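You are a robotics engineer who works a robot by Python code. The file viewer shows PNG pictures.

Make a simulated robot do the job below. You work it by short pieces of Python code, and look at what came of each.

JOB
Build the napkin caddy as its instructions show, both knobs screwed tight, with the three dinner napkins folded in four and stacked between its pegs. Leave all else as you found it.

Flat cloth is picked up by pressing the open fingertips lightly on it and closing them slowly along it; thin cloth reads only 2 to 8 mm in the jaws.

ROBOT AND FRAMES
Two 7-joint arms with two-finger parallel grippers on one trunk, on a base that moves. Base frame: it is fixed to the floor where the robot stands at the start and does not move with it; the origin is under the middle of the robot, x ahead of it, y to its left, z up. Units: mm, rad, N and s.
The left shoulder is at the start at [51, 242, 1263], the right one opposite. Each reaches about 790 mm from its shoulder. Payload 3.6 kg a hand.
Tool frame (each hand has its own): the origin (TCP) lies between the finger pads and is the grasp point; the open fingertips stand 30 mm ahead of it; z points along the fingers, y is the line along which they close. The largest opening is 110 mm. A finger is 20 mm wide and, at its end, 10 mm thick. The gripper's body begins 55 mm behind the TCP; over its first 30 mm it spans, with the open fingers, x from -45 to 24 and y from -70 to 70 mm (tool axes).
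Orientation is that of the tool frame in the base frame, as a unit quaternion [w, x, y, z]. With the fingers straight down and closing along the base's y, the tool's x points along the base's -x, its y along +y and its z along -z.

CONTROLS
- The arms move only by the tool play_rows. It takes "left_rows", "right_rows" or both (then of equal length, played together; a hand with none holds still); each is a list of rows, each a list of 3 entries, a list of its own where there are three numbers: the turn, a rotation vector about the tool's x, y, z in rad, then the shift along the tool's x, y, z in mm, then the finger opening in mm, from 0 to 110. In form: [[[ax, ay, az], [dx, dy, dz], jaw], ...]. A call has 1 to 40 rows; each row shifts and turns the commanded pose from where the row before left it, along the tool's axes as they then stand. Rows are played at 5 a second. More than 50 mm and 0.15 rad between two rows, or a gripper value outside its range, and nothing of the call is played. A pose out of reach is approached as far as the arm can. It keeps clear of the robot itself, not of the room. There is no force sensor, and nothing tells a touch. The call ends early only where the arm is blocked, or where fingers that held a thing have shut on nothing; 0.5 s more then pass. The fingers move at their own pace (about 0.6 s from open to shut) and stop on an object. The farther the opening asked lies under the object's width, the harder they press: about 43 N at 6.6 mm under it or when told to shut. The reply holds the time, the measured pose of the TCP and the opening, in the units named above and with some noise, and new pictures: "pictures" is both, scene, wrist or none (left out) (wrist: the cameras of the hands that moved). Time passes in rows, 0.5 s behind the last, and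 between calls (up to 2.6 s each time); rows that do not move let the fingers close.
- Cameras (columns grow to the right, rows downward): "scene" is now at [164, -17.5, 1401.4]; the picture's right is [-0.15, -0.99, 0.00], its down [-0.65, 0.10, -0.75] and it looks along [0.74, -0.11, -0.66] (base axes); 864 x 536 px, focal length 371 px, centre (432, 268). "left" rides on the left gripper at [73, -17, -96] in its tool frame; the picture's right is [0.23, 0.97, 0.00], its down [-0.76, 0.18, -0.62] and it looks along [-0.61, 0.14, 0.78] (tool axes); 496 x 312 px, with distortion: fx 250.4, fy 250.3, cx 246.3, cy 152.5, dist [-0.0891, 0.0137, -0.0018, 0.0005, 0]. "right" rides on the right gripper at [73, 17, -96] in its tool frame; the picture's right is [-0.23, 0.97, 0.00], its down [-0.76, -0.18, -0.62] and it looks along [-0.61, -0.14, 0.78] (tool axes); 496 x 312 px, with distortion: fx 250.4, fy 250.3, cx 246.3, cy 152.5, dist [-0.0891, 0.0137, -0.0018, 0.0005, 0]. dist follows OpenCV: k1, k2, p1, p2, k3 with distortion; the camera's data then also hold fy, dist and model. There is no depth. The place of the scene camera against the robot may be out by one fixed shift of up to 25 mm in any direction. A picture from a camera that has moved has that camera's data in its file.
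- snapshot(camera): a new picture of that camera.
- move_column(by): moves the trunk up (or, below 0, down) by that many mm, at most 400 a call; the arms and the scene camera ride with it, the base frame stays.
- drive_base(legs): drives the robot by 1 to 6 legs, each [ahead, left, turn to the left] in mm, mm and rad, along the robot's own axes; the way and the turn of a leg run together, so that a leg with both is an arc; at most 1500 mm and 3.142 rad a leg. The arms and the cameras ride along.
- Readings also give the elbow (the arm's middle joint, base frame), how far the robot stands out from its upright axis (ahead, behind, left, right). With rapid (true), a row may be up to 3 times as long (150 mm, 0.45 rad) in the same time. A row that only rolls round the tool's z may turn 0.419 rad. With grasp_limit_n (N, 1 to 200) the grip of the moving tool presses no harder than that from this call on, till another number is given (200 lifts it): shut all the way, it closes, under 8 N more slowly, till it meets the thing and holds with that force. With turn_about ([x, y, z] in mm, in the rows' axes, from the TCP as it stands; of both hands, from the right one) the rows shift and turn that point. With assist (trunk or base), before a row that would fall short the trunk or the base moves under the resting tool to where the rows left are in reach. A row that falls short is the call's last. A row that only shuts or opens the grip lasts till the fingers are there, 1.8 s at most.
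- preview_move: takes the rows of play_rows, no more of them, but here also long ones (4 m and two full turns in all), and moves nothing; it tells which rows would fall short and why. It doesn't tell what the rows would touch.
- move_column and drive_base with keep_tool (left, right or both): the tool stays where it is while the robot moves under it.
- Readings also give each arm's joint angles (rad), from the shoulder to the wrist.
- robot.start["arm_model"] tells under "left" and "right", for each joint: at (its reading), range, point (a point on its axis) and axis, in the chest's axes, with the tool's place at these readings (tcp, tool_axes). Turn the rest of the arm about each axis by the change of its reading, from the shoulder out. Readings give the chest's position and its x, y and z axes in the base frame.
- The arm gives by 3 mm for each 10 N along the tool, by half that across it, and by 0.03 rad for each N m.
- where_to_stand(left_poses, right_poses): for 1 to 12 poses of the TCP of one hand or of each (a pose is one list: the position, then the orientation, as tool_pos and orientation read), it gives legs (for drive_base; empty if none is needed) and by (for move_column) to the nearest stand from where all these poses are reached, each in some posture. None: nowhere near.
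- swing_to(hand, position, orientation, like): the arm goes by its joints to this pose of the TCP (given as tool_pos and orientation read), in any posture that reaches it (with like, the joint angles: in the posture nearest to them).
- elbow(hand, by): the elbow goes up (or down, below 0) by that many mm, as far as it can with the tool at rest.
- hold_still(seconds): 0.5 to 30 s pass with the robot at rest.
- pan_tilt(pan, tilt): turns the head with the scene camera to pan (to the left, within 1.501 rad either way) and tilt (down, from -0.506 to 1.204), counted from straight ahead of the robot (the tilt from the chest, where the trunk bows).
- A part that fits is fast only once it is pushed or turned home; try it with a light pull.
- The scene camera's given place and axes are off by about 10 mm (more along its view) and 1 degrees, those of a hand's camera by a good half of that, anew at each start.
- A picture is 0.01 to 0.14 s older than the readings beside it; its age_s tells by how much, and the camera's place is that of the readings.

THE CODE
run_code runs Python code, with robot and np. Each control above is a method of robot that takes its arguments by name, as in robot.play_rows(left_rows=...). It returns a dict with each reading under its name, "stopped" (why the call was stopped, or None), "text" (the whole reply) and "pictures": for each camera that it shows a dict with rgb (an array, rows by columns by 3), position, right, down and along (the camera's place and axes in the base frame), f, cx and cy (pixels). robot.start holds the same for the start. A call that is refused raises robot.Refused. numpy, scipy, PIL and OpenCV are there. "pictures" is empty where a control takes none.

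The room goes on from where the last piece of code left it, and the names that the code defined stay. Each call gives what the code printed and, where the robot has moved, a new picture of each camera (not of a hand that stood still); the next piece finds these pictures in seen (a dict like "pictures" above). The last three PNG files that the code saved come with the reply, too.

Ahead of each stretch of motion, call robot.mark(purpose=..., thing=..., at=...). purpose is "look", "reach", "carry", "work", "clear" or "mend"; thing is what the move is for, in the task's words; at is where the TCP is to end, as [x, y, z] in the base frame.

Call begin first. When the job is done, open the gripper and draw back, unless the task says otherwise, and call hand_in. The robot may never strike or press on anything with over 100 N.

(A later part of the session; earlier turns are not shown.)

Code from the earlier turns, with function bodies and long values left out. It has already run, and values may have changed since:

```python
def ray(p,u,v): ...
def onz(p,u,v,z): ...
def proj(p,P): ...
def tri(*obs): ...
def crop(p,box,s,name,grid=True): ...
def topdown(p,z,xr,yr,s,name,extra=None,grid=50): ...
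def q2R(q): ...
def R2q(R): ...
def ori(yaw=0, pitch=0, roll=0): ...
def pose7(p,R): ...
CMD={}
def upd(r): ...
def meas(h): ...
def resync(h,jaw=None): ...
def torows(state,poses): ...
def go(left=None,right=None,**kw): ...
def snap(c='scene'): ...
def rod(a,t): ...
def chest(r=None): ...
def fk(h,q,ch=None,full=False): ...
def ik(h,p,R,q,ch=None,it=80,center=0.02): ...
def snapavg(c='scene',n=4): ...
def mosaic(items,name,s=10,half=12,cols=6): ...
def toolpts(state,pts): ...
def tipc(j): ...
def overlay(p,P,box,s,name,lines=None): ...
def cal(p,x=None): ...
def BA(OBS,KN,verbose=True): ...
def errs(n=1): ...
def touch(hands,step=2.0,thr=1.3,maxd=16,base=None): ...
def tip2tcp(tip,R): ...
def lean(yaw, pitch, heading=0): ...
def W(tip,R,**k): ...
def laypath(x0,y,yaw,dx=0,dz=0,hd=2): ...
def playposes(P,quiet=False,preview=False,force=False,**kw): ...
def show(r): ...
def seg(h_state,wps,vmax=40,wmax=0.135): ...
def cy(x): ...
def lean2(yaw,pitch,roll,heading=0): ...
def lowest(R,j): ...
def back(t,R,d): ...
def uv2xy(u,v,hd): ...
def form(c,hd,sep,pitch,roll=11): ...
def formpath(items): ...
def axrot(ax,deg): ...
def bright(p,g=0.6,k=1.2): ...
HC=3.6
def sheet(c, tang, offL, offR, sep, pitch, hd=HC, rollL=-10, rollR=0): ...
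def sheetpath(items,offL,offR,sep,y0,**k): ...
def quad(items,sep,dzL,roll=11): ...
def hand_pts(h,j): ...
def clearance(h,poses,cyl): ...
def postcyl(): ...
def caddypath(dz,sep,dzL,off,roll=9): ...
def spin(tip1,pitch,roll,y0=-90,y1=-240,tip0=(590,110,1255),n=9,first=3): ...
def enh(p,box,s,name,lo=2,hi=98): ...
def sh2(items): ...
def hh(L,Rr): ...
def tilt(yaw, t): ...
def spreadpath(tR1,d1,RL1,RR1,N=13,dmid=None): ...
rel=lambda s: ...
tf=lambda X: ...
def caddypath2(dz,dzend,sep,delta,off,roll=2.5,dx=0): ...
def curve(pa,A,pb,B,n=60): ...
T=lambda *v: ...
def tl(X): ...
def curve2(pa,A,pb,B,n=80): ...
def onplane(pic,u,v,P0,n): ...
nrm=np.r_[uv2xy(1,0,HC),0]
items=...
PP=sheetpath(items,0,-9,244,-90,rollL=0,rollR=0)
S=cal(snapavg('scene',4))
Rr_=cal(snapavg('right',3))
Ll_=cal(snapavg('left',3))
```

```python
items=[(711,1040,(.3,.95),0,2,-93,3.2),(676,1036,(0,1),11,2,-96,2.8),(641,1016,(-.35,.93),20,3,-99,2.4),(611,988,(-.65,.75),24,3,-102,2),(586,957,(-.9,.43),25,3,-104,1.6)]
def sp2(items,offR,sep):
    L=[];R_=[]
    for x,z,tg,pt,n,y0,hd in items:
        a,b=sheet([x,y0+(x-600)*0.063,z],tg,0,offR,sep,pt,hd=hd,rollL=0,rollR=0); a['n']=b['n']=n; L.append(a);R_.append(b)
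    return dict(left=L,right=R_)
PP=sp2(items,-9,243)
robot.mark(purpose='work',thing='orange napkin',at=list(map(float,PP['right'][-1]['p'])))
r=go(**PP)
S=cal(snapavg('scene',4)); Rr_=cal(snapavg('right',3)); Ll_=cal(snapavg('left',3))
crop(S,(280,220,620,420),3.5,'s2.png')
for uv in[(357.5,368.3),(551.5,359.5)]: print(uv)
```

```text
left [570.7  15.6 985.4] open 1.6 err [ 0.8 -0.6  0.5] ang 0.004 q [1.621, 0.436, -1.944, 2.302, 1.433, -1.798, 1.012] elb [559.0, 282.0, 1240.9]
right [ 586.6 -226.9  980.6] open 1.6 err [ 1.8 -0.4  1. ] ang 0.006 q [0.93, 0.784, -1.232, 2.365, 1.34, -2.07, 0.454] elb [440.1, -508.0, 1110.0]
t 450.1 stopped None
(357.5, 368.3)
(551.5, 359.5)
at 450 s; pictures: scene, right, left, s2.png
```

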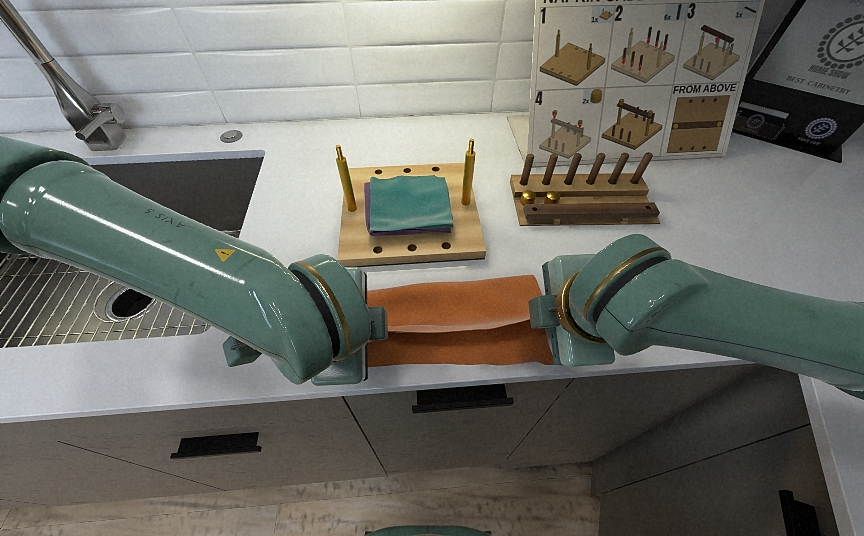

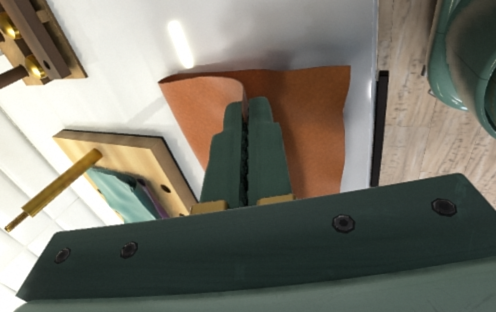

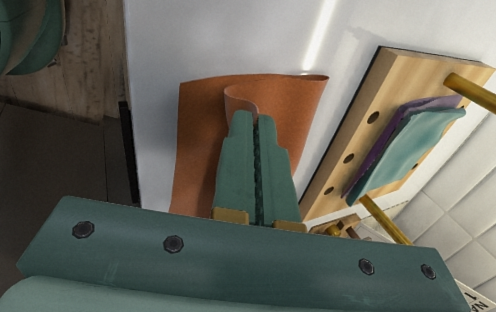

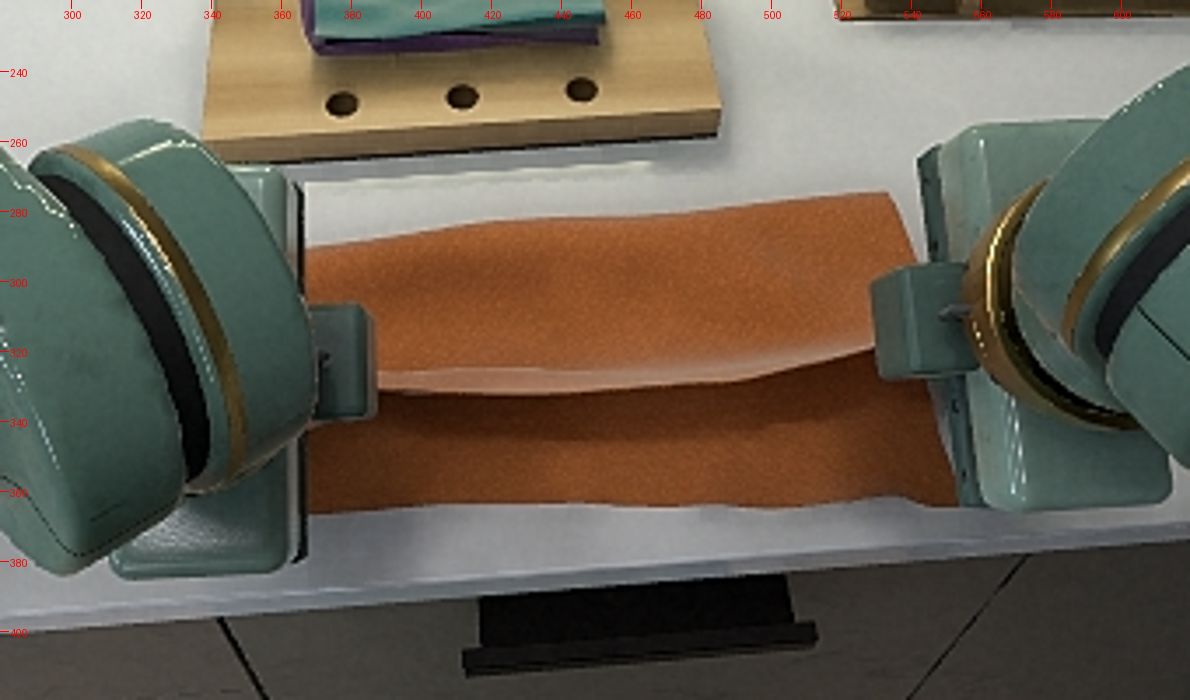

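```python
print('L corner',onz(Ll_,180,83,911),'fold',onz(Ll_,329,77,915), 'side',onz(Ll_,250,74,911))
print('R corner',onz(Rr_,350,65,911),'fold',onz(Rr_,159,81,915), 'side',onz(Rr_,250,69,911))
print(onz(S,552,364,911),onz(S,368,366,911),onz(S,450,363.5,911),onz(S,533,275,915),onz(S,368,290,915))
crop(Ll_,(160,50,350,170),6,'l.png');crop(Rr_,(140,40,370,170),5,'r.png')
```

```text
L corner [551.77  18.77 911.  ] fold [673.89  33.18 915.  ] side [601.07  28.2  911.  ]
R corner [ 550.98 -235.28  911.  ] fold [ 702.28 -226.7   915.  ] side [ 615.77 -233.36  911.  ]
[ 552.47 -237.58  911.  ] [554.96   7.09 911.  ] [ 556.1  -101.86  911.  ] [ 696.68 -238.4   915.  ] [674.    16.46 915.  ]
at 450 s; pictures: l.png, r.png
```

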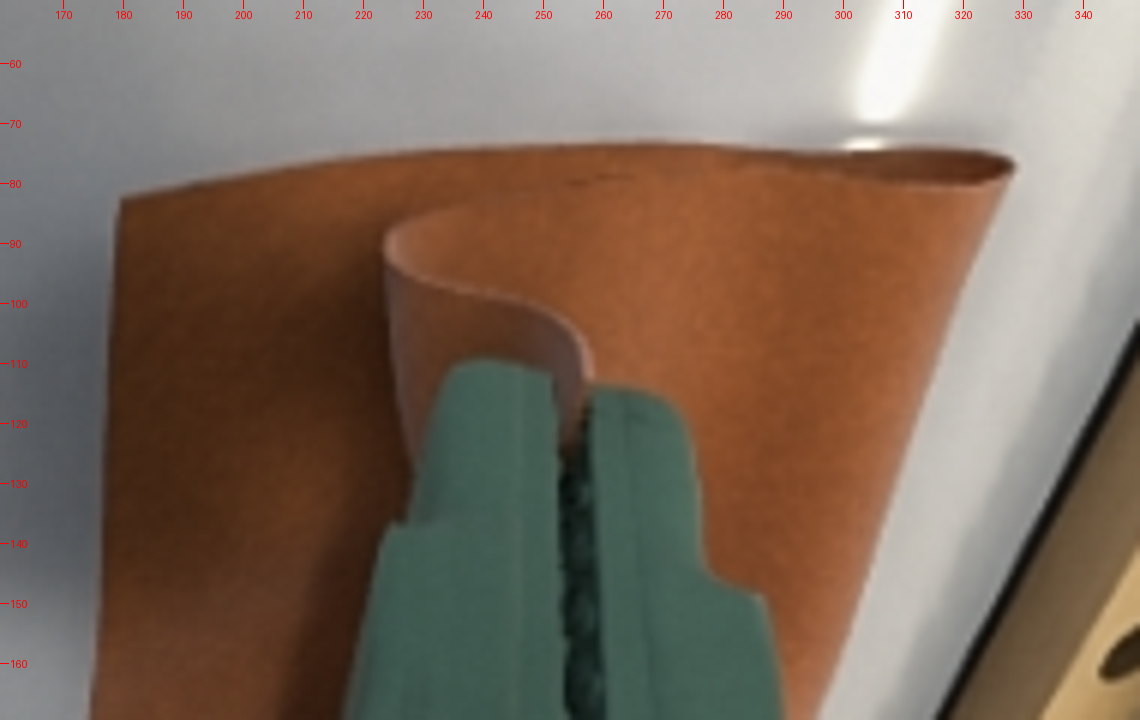

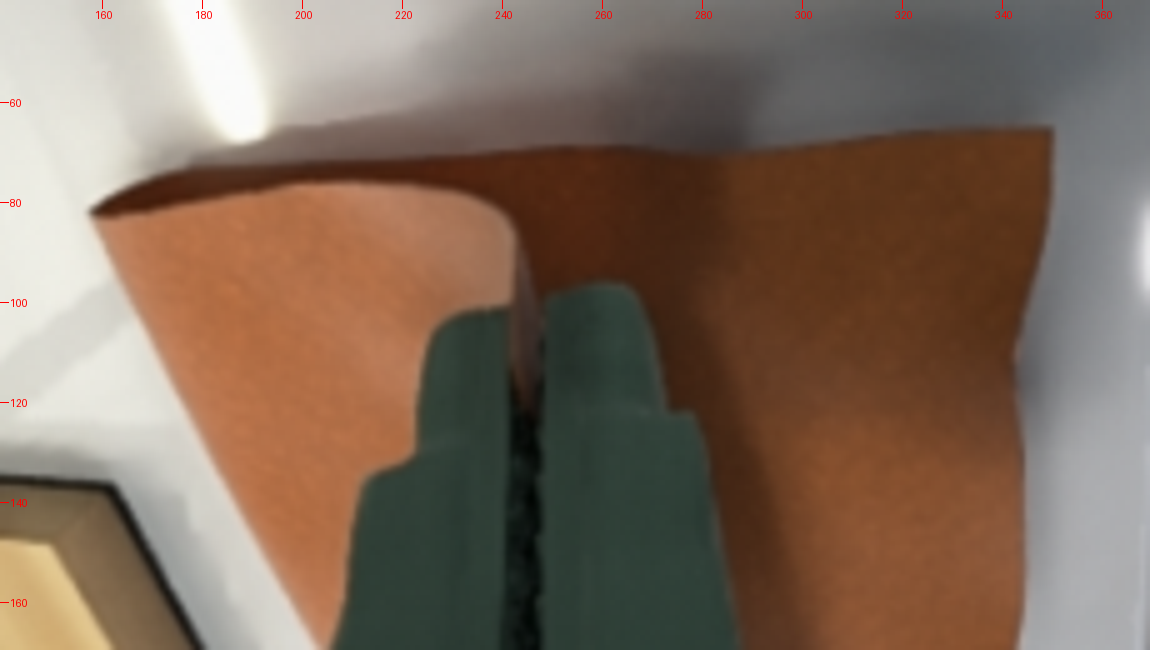

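```python
print('Rfold',tri((Rr_,158,82),(S,533.3,274.6)))
for uv,y in [((257,113),23),((250,102),24),((236,98),25),((225,93),25),((224,89),25),((240,82),26),((270,77),28),((310,80),32),((329,77),33)]:
    print(uv,onplane(Ll_,*uv,[0,y,0],np.array([0,1,0])),onz(Ll_,*uv,913))
print()
for uv,y in [((243,100),-237),((242,86),-237),((230,78),-236),((205,76),-235),((180,79),-233),((158,82),-231),((175,73),-231),((200,72),-232),((255,68.5),-233),((285,70),-234)]:
    print(uv,onplane(Rr_,*uv,[0,y,0],np.array([0,1,0])),onz(Rr_,*uv,913))
print(Ll_['position'],Rr_['position'])
for h in('left','right'):
    p,R,j=meas(h); print(h,p+R.apply([0,0,30]))
```

```text
Rfold (array([ 686. , -233.4,  930.5]), [0.1, 0.1])
(257, 113) [586.2  23.  954.8] [616.01  -3.39 913.  ]
(250, 102) [586.5  24.  943.9] [606.53   6.58 913.  ]
(236, 98) [577.9  25.  941.1] [593.72   9.74 913.  ]
(225, 93) [573.   25.  935.2] [584.03  13.53 913.  ]
(224, 89) [574.3  25.  929.9] [582.58  16.61 913.  ]
(240, 82) [589.4  26.  920.6] [593.64  22.53 913.  ]
(270, 77) [617.1  28.  913.1] [617.24  27.94 913.  ]
(310, 80) [647.7  32.  922. ] [656.65  28.21 913.  ]
(329, 77) [674.4  33.  914.5] [676.12  32.4  913.  ]

(243, 100) [ 597.5 -237.   958.6] [ 625.74 -209.89  913.  ]
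(242, 86) [ 605.5 -237.   943.1] [ 623.85 -221.46  913.  ]
(230, 78) [ 620.6 -236.   930.5] [ 632.25 -227.71  913.  ]
(205, 76) [ 644.2 -235.   924.9] [ 653.91 -229.5   913.  ]
(180, 79) [ 668. -233.  925.] [ 679.88 -227.28  913.  ]
(158, 82) [ 691.6 -231.   925.6] [ 706.33 -224.8   913.  ]
(175, 73) [ 686.4 -231.   909.4] [ 682.78 -232.56  913.  ]
(200, 72) [ 658.9 -232.   911.2] [ 657.4  -232.81  913.  ]
(255, 68.5) [ 612.7 -233.   909.5] [ 610.87 -234.5   913.  ]
(285, 70) [ 589.3 -234.   914.9] [ 589.96 -233.19  913.  ]
[ 510.1    90.49 1061.62] [ 535.26 -296.63 1058.79]
left [583.44  15.92 958.24]
right [ 599.19 -226.52  953.37]
at 450 s; pictures: none, as the robot has not moved
```

```python
def sp3(items,sep):
    L=[];R_=[]
    for xl,zl,xr,zr,yc,pt,n in items:
        dx=xr-xl; dzz=zl-zr; dy=np.sqrt(sep**2-dx**2-dzz**2); hd=2.0
        L.append(W([xl,yc+dy/2,zl+.7],lean2(-90,pt,0,hd),n=n)); R_.append(W([xr,yc-dy/2,zr-.7],lean2(90,pt,0,hd),n=n))
    return dict(left=L,right=R_)
items=[(615,992,622,982,-102,20,2),(660,1022,662,1010,-98,10,2),(708,1030,706,1019,-93,-2,2),(742,1022,738,1016,-89,-8,2),(735,1011,735,1011,-89,-8,2),
       (700,1020,706,1019,-92,0,2),(660,1016,670,1014,-96,12,3),(621,992,634,989,-100,22,3),(588,958,601,954,-104,25,3)]
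PP=sp3(items,243)
for h in PP: print(h,clearance(h,seg(CMD[h],PP[h]),postcyl()))
go(**PP,preview=True)
```

```text
left (np.float64(34.3), 9, [836.0, 55.0])
right (np.float64(55.5), 9, [848.0, -144.0])
every row is in reach
at 450 s; pictures: scene
```

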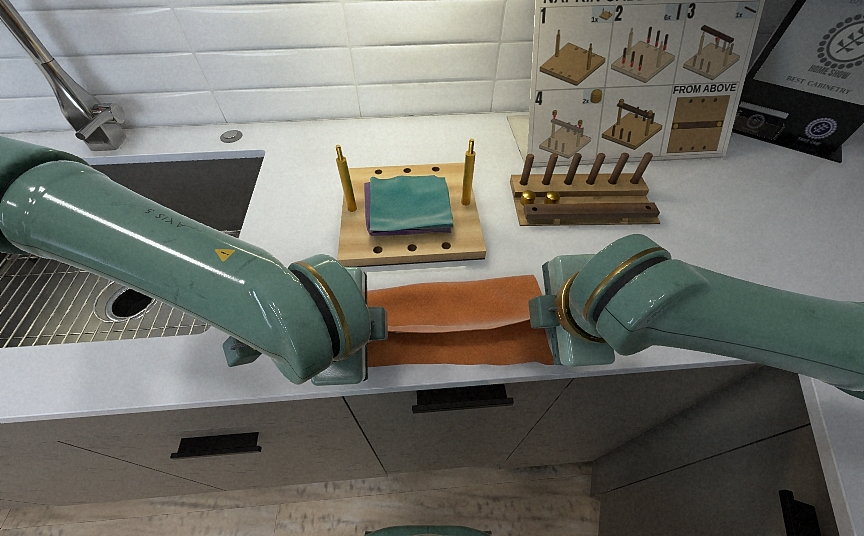

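```python
P1={h:PP[h][:6] for h in PP}
robot.mark(purpose='mend',thing='orange napkin',at=list(map(float,P1['left'][-1]['p'])))
r=go(**P1)
S=cal(snapavg('scene',3)); Rr_=cal(snapavg('right',2)); Ll_=cal(snapavg('left',2))
crop(Ll_,(100,0,350,170),4.5,'l.png');crop(Rr_,(160,0,440,170),4,'r.png')
```

```text
left [ 700.1   28.3 1051.4] open 1.6 err [ 0.1 -1.2  0.7] ang 0.006 q [1.716, 0.436, -1.71, 1.6, 2.152, -1.747, 0.173] elb [560.1, 280.9, 1275.0]
right [ 707.8 -213.  1049. ] open 1.6 err [1.8 0.5 0.7] ang 0.004 q [1.339, 0.503, -1.187, 1.606, 2.101, -2.257, 0.206] elb [530.0, -434.8, 1182.9]
t 453.0 stopped None
at 454 s; pictures: scene, right, left, l.png, r.png
```

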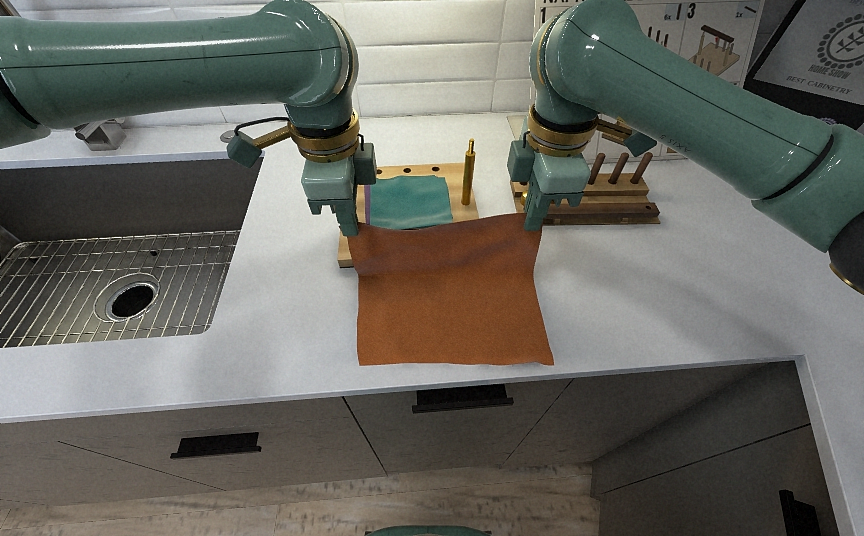

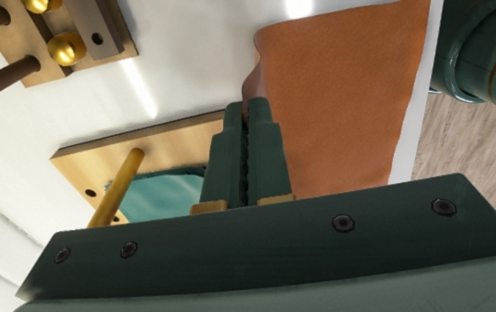

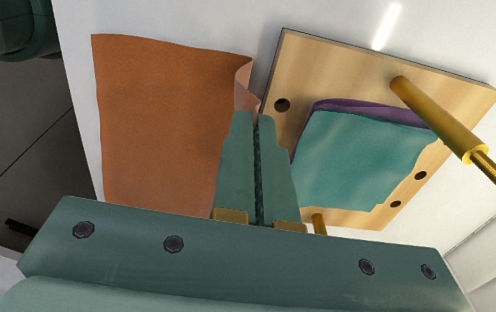

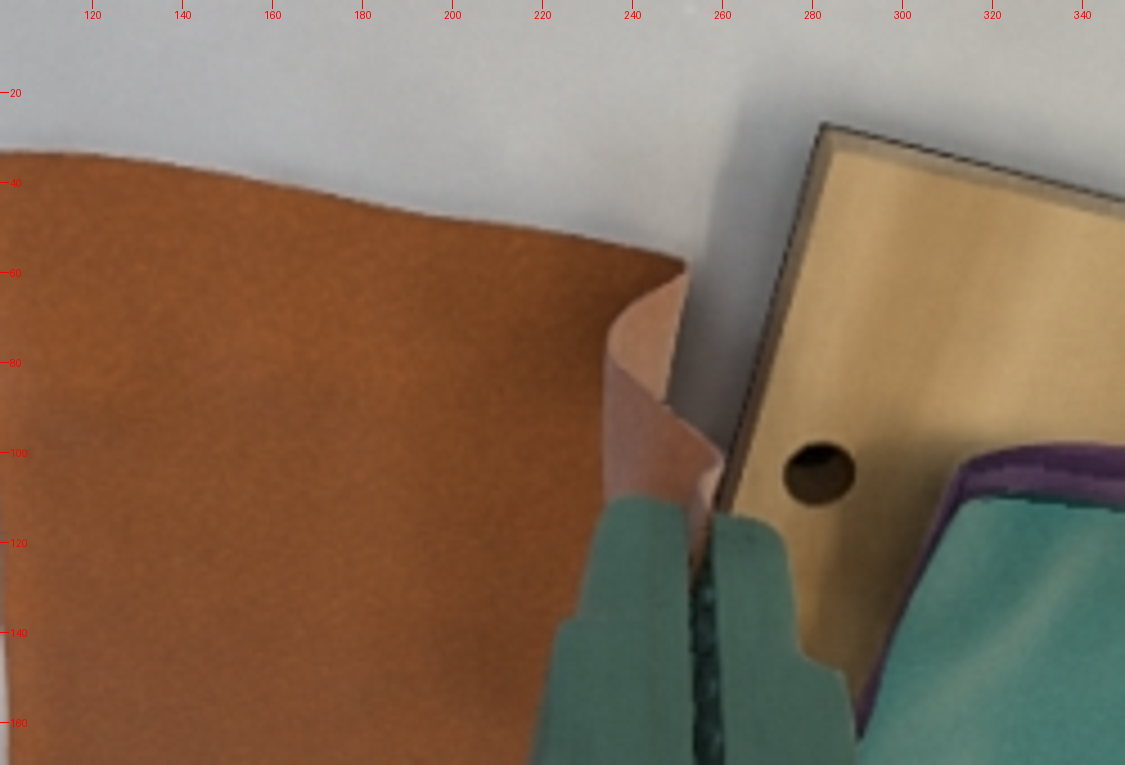

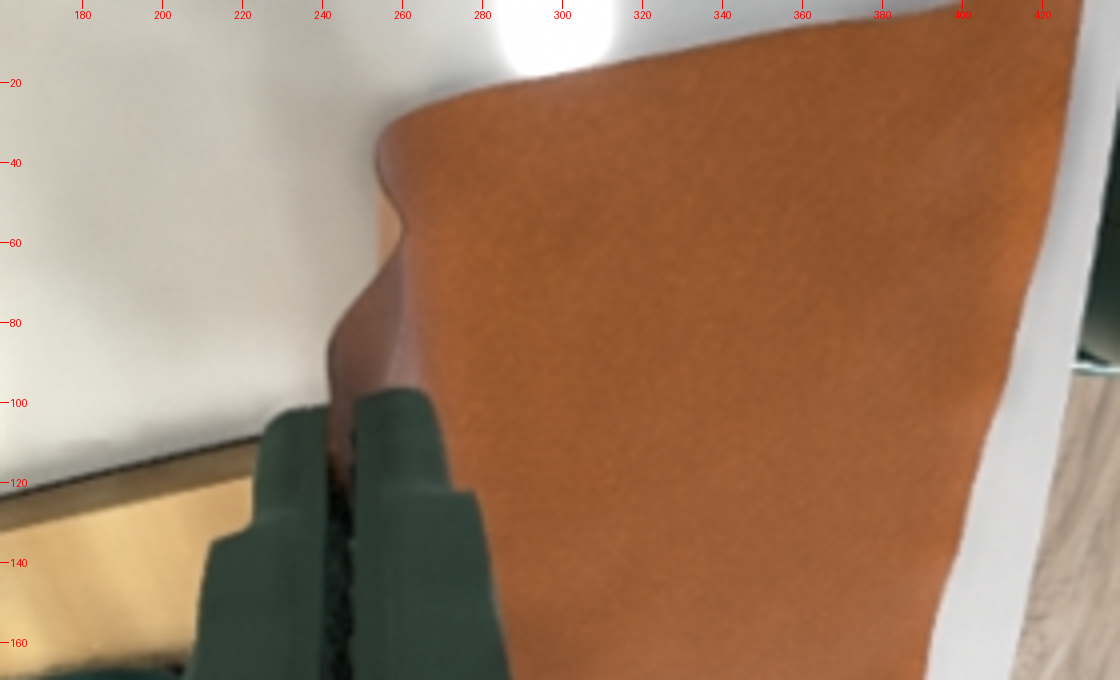

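```python
print('L corner',onz(Ll_,92,34,911),onz(S,359.5,364.5,911),'fold',onz(Ll_,252,58,915),onz(Ll_,252,58,925))
print('R corner',onz(S,553.5,364,911),'fold',onz(Rr_,254,35,918),onz(Rr_,262,27,912))
```

```text
L corner [554.23  19.33 911.  ] [557.4   18.53 911.  ] fold [700.21  34.45 915.  ] [699.18  37.46 925.  ]
R corner [ 552.52 -239.49  911.  ] fold [ 699.69 -228.98  918.  ] [ 691.97 -232.79  912.  ]
at 454 s; pictures: none, as the robot has not moved
```

```python
P2={h:PP[h][6:] for h in PP}
robot.mark(purpose='work',thing='orange napkin',at=list(map(float,P2['left'][-1]['p'])))
r=go(**P2)
S=cal(snapavg('scene',3)); Rr_=cal(snapavg('right',2)); Ll_=cal(snapavg('left',2))
crop(Ll_,(160,50,370,170),5.5,'l.png');crop(Rr_,(140,40,370,170),5,'r.png')
```

```text
left [576.4  16.  986.9] open 1.6 err [ 1.1 -0.9  1. ] ang 0.006 q [1.646, 0.433, -1.957, 2.283, 1.438, -1.765, 0.993] elb [560.0, 281.0, 1248.0]
right [ 589.7 -225.9  982.1] open 1.6 err [ 1.4 -0.1  1.6] ang 0.004 q [0.942, 0.778, -1.234, 2.354, 1.347, -2.066, 0.447] elb [442.0, -506.0, 1111.0]
t 455.9 stopped None
at 456 s; pictures: scene, right, left, l.png, r.png
```

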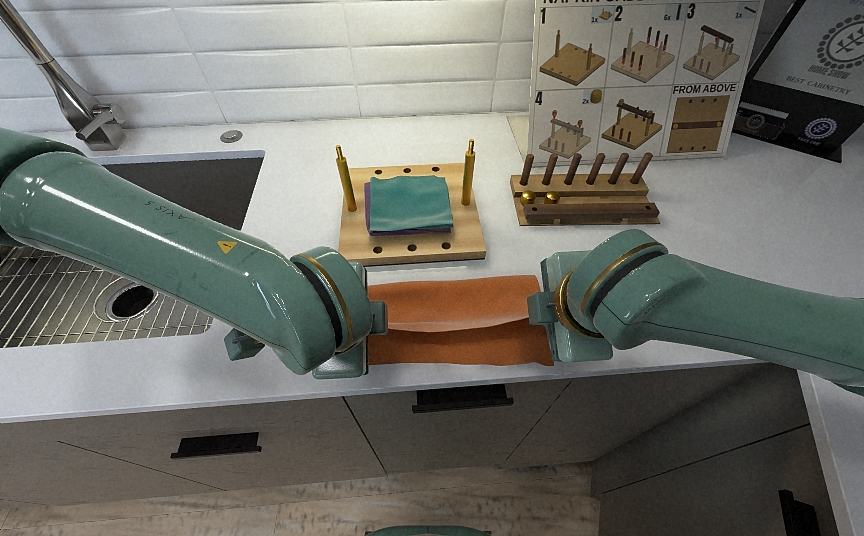

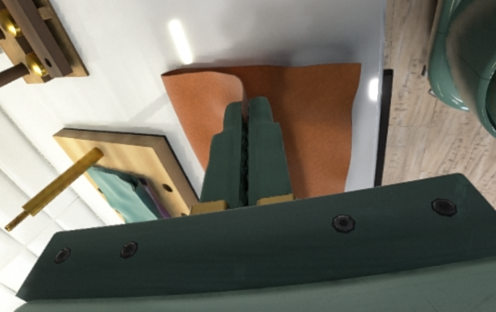

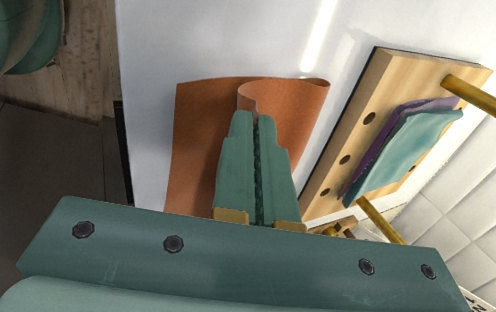

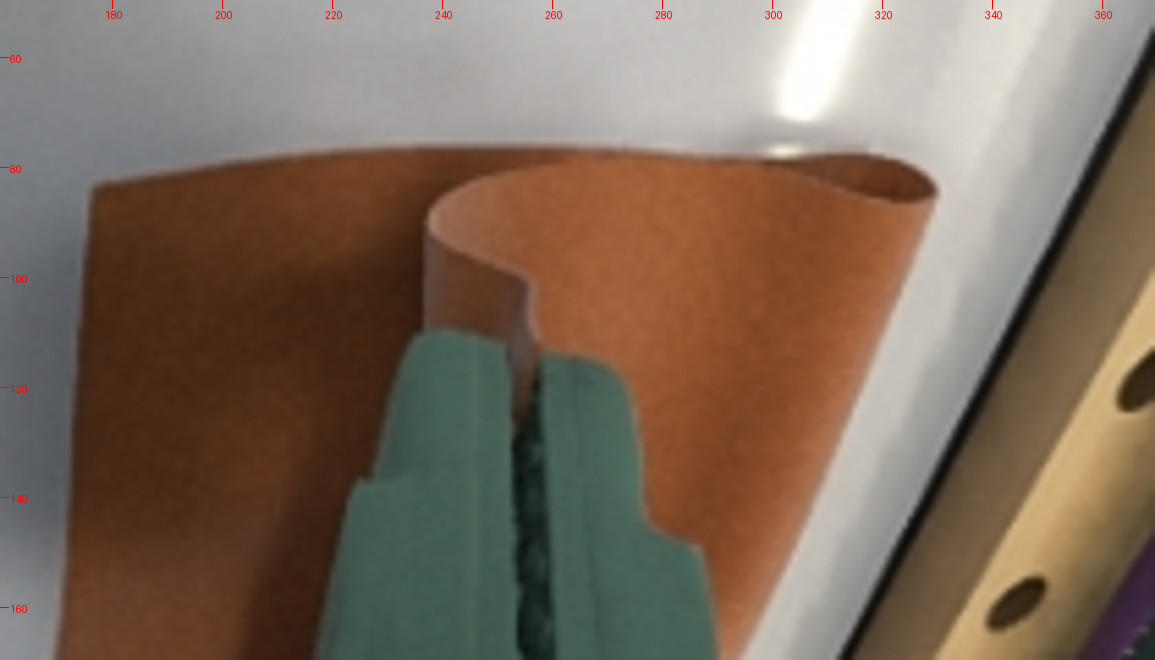

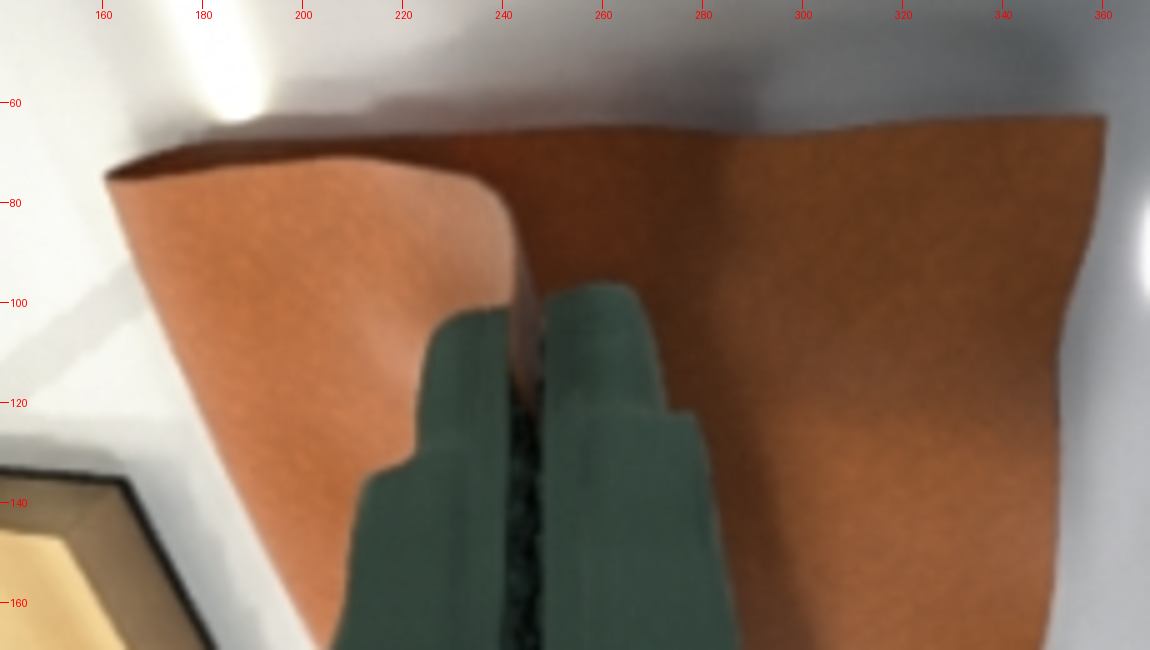

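```python
print('L corner',onz(Ll_,176,83.5,911),'fold',onplane(Ll_,330,85,[0,34,0],np.array([0,1,0])))
print('R corner',onz(Rr_,360.5,62.5,911),'fold',tri((Rr_,160.5,75),(S,535,275.5)), onz(S,554,366,911))
pts=[onplane(Ll_,*uv,[0,y,0],np.array([0,1,0])) for uv,y in [((257,113),23),((256,101),24),((240,94),25),((237.5,89),25),((245,83),26),((270,78),28),((300,79),31),((322,86),33),((330,85),34),((318,77.5),33),((295,78),31),((250,76),27),((176,83.5),19.5)]]
print(np.array(pts)); print(np.cumsum(np.linalg.norm(np.diff(pts,axis=0),axis=1)))
pts=[onplane(Rr_,*uv,[0,y,0],np.array([0,1,0])) for uv,y in [((243,100),-237),((242,84),-237),((233,75),-237),((208,71),-236),((180,73),-235),((160.5,75),-234),((178,68.5),-234),((210,66.5),-235),((260,64.5),-236),((295,66.5),-236),((360.5,62.5),-237)]]
print(np.array(pts)); print(np.cumsum(np.linalg.norm(np.diff(pts,axis=0),axis=1)))
```

```text
L corner [554.42  17.94 911.  ] fold [666.   34.  931.6]
R corner [ 549.09 -235.24  911.  ] fold (array([ 685.7, -236.6,  929.4]), [0.3, 0.3]) [ 549.64 -239.83  911.  ]
[[591.7  23.  955.3]
 [597.   24.  942.8]
 [588.3  25.  936.2]
 [589.5  25.  929.4]
 [598.2  26.  921.7]
 [622.1  28.  914.4]
 [646.7  31.  918.3]
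 [657.3  33.  932.5]
 [666.   34.  931.6]
 [666.2  33.  916.4]
 [642.5  31.  917.3]
 [606.7  27.  911.4]
 [553.6  19.5 914.3]]
[ 13.61  24.58  31.48  43.15  68.22  93.3  111.14 119.94 135.17 158.97 195.48 249.18]
[[ 599.8 -237.   961.8]
 [ 608.9 -237.   944.3]
 [ 621.1 -237.   932.3]
 [ 646.2 -236.   923.2]
 [ 672.2 -235.   923.2]
 [ 692.5 -234.   923.6]
 [ 683.2 -234.   912.2]
 [ 651.2 -235.   912.9]
 [ 610.3 -236.   914.2]
 [ 585.5 -236.   918.3]
 [ 548.8 -237.   915.4]]
[ 19.72  36.84  63.55  89.57 109.9  124.61 156.64 197.57 222.71 259.54]
at 456 s; pictures: none, as the robot has not moved
```

```python
items=[(573,934,579,933,-105,25,3),(569,925,573,925,-105.5,25,2)]
PP=sp3(items,238)
robot.mark(purpose='work',thing='orange napkin',at=list(map(float,PP['left'][-1]['p'])))
r=go(**PP)
S=cal(snapavg('scene',2)); Rr_=cal(snapavg('right',2)); Ll_=cal(snapavg('left',2))
crop(Ll_,(160,50,390,190),5,'l.png');crop(Rr_,(110,40,370,190),4.5,'r.png')
```

```text
left [557.2  12.  953.7] open 1.6 err [ 0.9 -1.   0.8] ang 0.005 q [1.564, 0.391, -2.016, 2.279, 1.342, -1.784, 1.075] elb [560.9, 269.2, 1221.9]
right [ 562.3 -225.   952.5] open 1.6 err [ 2.  -0.1  1. ] ang 0.004 q [0.846, 0.794, -1.292, 2.391, 1.203, -2.033, 0.468] elb [424.1, -509.1, 1095.0]
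t 457.6 stopped None
at 458 s; pictures: scene, right, left, l.png, r.png
```

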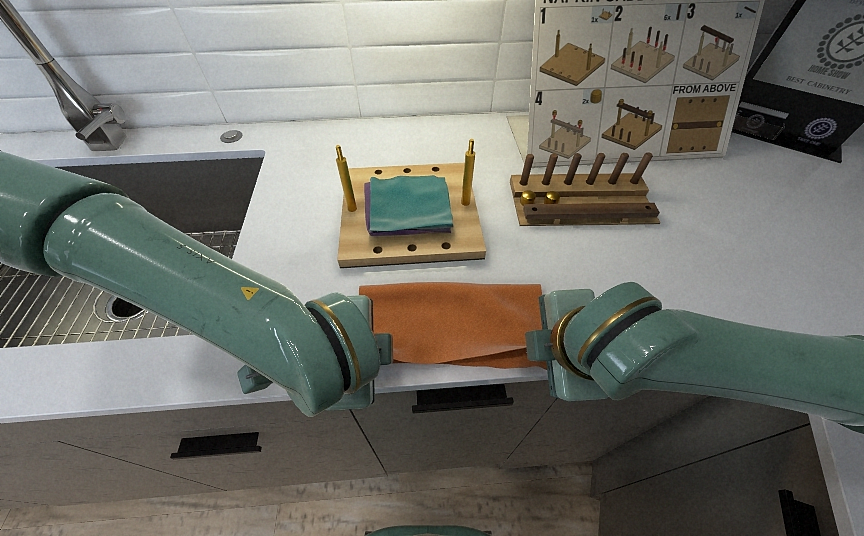

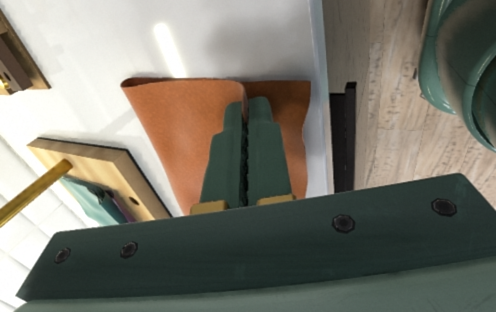

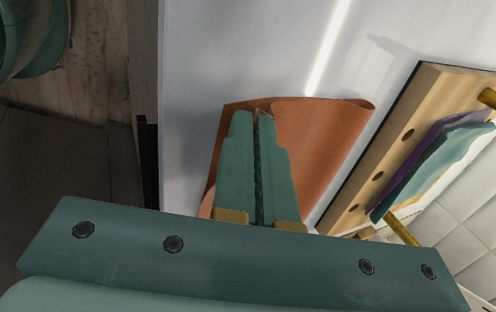

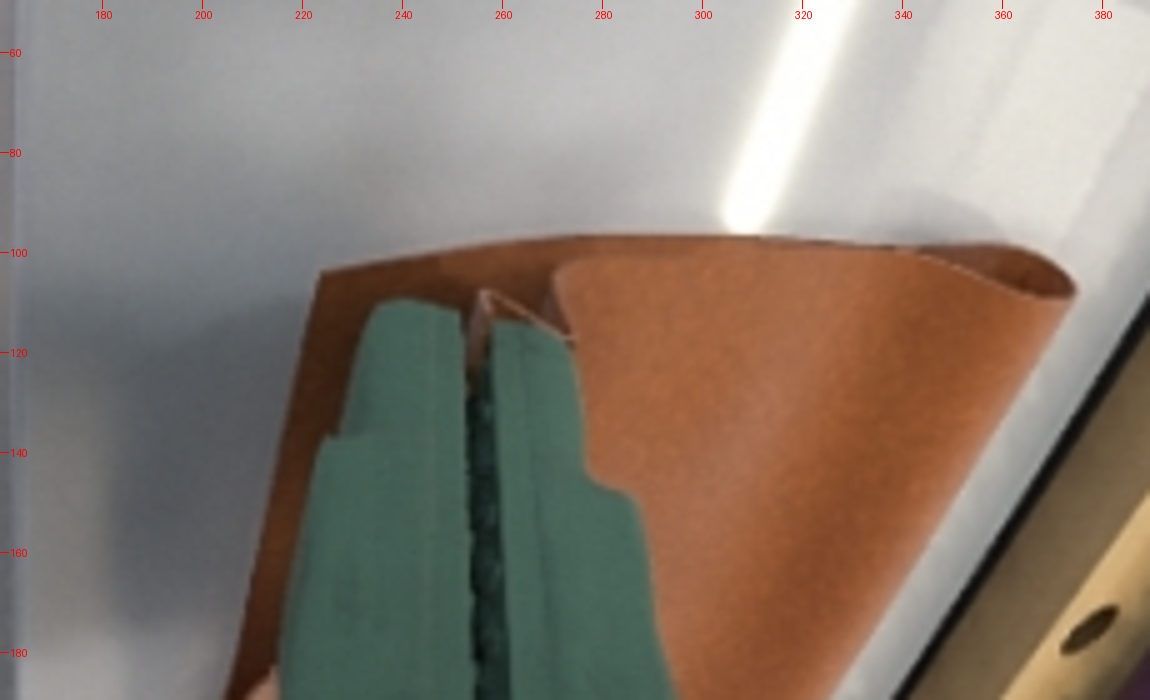

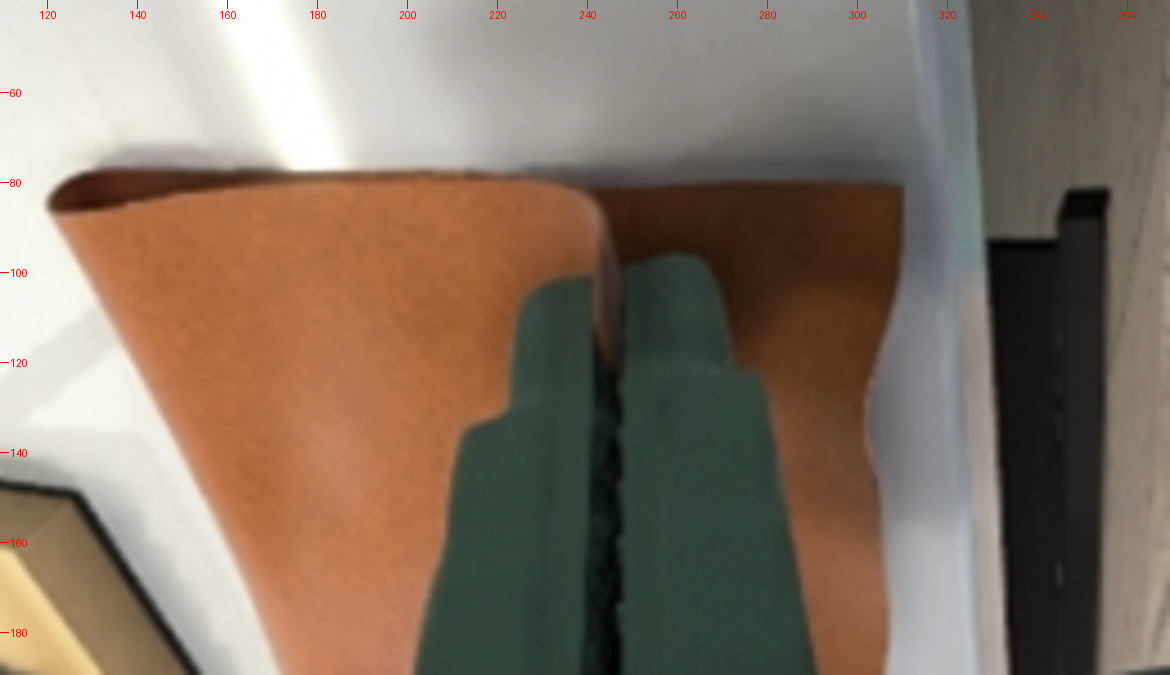

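```python
print('L corner',onz(Ll_,223.5,104,911),'fold',tri((Ll_,374.5,107),(S,359.5,286.5)))
print('R corner',onz(Rr_,310,80.5,911),'fold',tri((Rr_,120,85),(S,541,285)))
crop(S,(340,270,570,385),5,'s2.png')
```

```text
L corner [556.3   18.11 911.  ] fold (array([673.4,  27.6, 925.9]), [0.1, 0.1])
R corner [ 542.86 -236.95  911.  ] fold (array([ 668.3, -242.4,  928.5]), [0.0, 0.0])
at 458 s; pictures: s2.png
```

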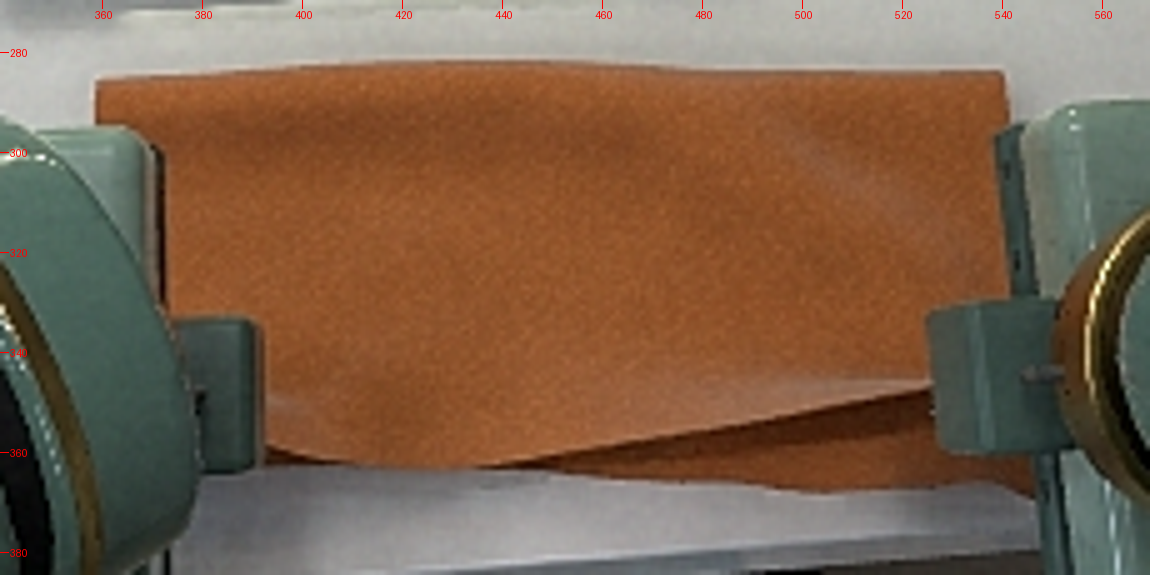

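```python
robot.mark(purpose='clear',thing='orange napkin',at=list(map(float,CMD['left'][0]+[-24,0,29])))
rel=lambda a:[dict(d=[a,0,-1],n=2),dict(d=[-3,0,3],j=16,n=2),dict(d=[-15,0,26],j=26,n=2)]
r=go(left=rel(-6),right=rel(-6))
S=cal(snapavg('scene',3)); Rr_=cal(snapavg('right',2)); Ll_=cal(snapavg('left',2))
crop(Ll_,(160,40,390,210),5,'l.png');crop(Rr_,(110,40,370,210),4.5,'r.png');crop(S,(340,270,570,385),5,'s2.png')
```

```text
left [532.9  11.9 981.5] open 26.2 err [ 0.6 -1.1  0.6] ang 0.004 q [1.635, 0.36, -2.005, 2.389, 1.449, -1.866, 1.211] elb [566.2, 259.9, 1242.9]
right [ 539.6 -225.2  979.5] open 25.8 err [ 3.3 -0.3  0. ] ang 0.003 q [0.887, 0.803, -1.293, 2.512, 1.33, -2.182, 0.62] elb [428.9, -512.1, 1102.9]
t 459.4 stopped None
at 459 s; pictures: scene, right, left, l.png, r.png, s2.png
```

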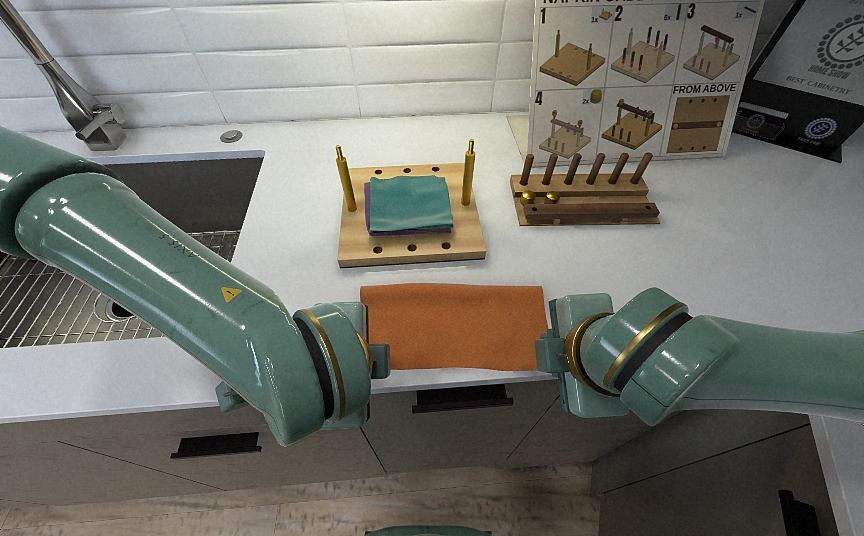

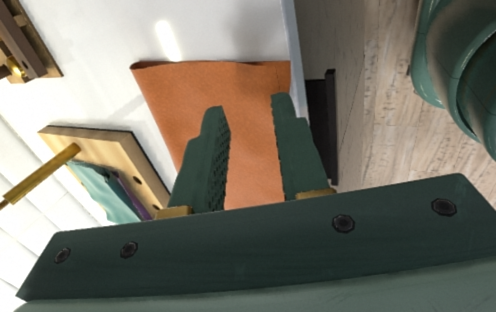

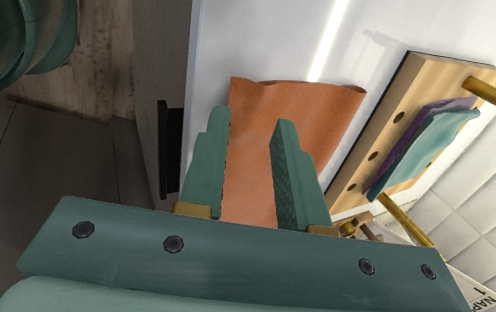

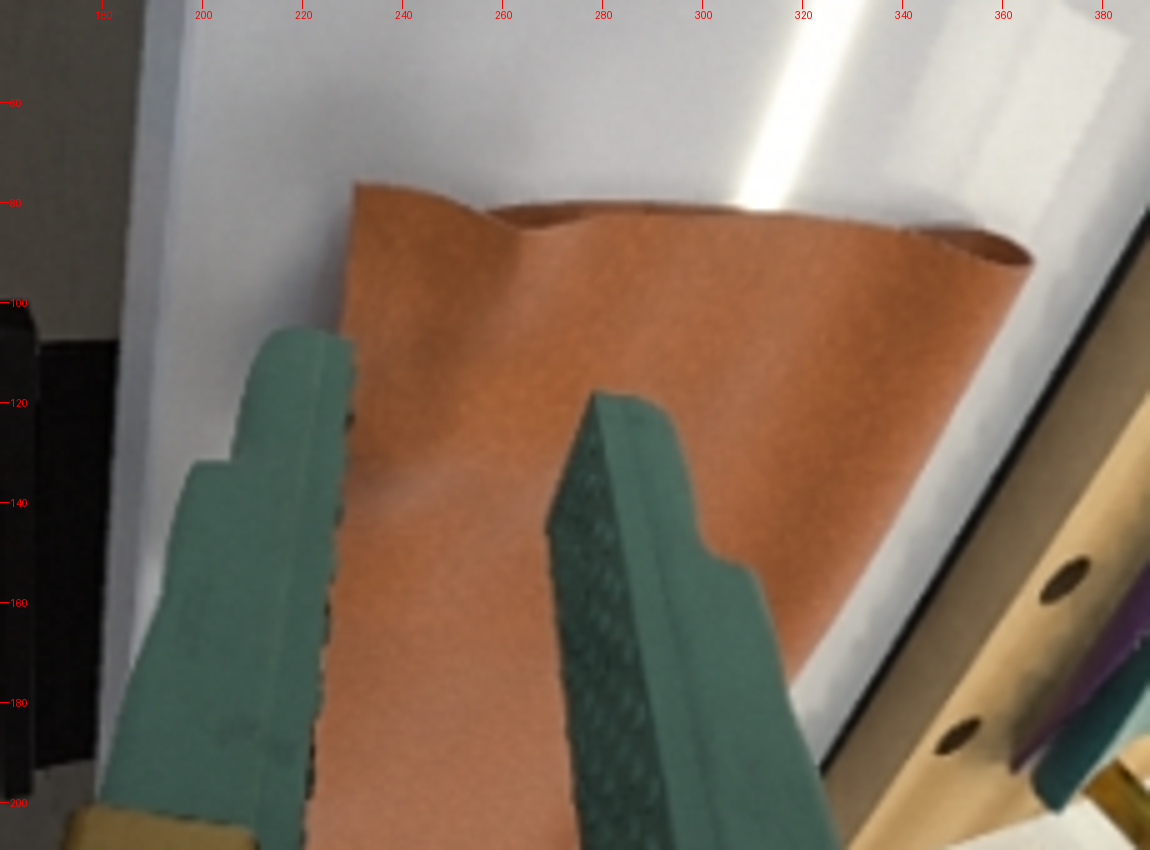

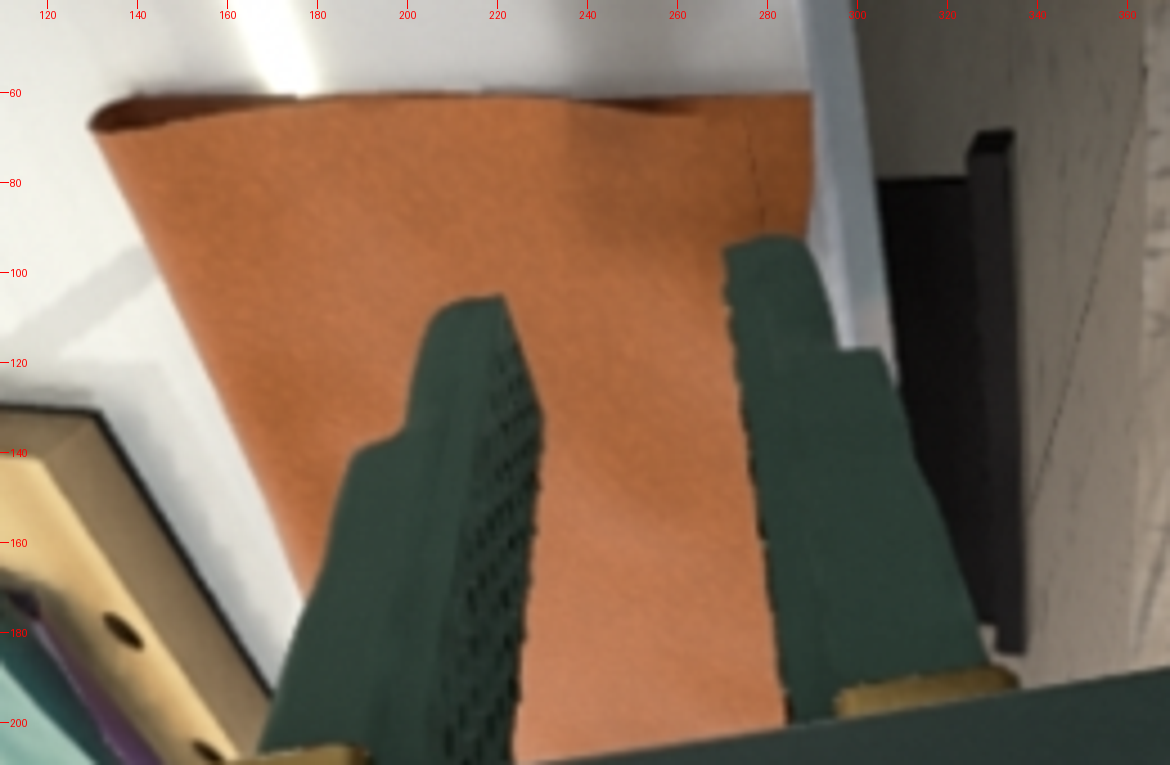

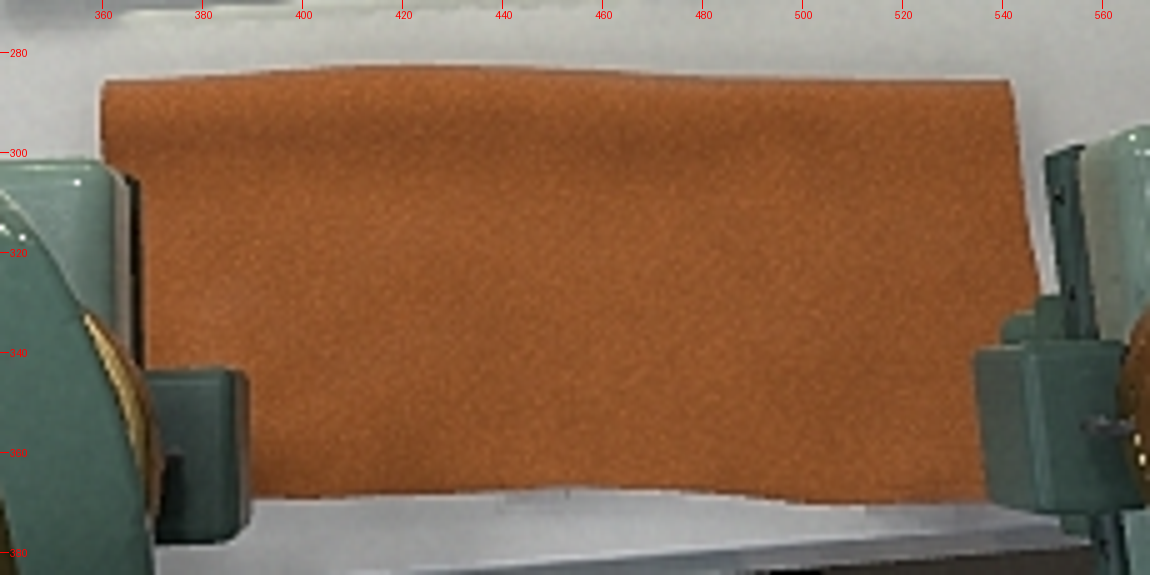

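```python
print('L top corner',onz(Ll_,230.5,76,914),'fold',tri((Ll_,366,92),(S,360.3,286.5)))
print('R bottom corner',onz(Rr_,290,60,911),'top',onz(Rr_,275,64,914),'fold',tri((Rr_,129.5,67),(S,541.5,286.5)))
for uv in[(400,283),(425,282.3),(450,283),(480,285),(520,285.5)]: print('fold',onz(S,*uv,926))
for uv in[(390,369),(420,368.3),(453,367),(480,368),(500,370),(535,370.3)]: print('open',onz(S,*uv,913))
```

```text
L top corner [545.04  25.07 914.  ] fold (array([673.2,  26.2, 925.6]), [0.3, 0.3])
R bottom corner [ 539.34 -237.43  911.  ] top [ 548.35 -236.23  914.  ] fold (array([ 666.8, -243.1,  927. ]), [0.2, 0.2])
fold [678.26 -32.59 926.  ]
fold [678.73 -70.07 926.  ]
fold [ 676.63 -107.52  926.  ]
fold [ 672.01 -152.12  926.  ]
fold [ 669.81 -211.67  926.  ]
open [549.38 -22.54 913.  ]
open [549.49 -61.99 913.  ]
open [ 550.34 -105.54  913.  ]
open [ 548.19 -141.02  913.  ]
open [ 544.89 -167.    913.  ]
open [ 543.49 -212.85  913.  ]
at 459 s; pictures: none, as the robot has not moved
```

```python
H=-90.5
L=[W([575,-10,985],lean2(-90,12,-1,-25),j=34,n=4),W([640,-75,975],lean2(-90,3,-3,-65),j=42,n=5),W([670,-107,950],lean2(-90,0,-4,H),j=44,n=4),W([671,-108,932],lean2(-90,0,-4,H),j=44,n=2)]
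Rw=[W([545,-225,990],lean2(90,14,4,-22),j=34,n=4),W([540,-175,1000],lean2(90,4,10,-60),j=42,n=5),W([545,-120,990],lean2(90,0,12,-85),j=46,n=4),W([548,-108,980],lean2(90,0,12,H),j=46,n=2)]
print(hh(L,Rw)); print(clearance('left',seg(CMD['left'],L),postcyl()))
print(lean2(-90,0,-4,H).apply([0,0,1]),lean2(90,0,12,H).apply([0,0,1]))
go(left=L,right=Rw,preview=True)
```

```text
[136, 133, 130, 125, 105, 89, 76, 67, 64, 57, 54, 55, 59, 57, 56]
(np.float64(67.1), 14, [848.0, -144.0])
[-0.07  0.   -1.  ] [ 0.21 -0.   -0.98]
every row is in reach
at 459 s; pictures: scene
```

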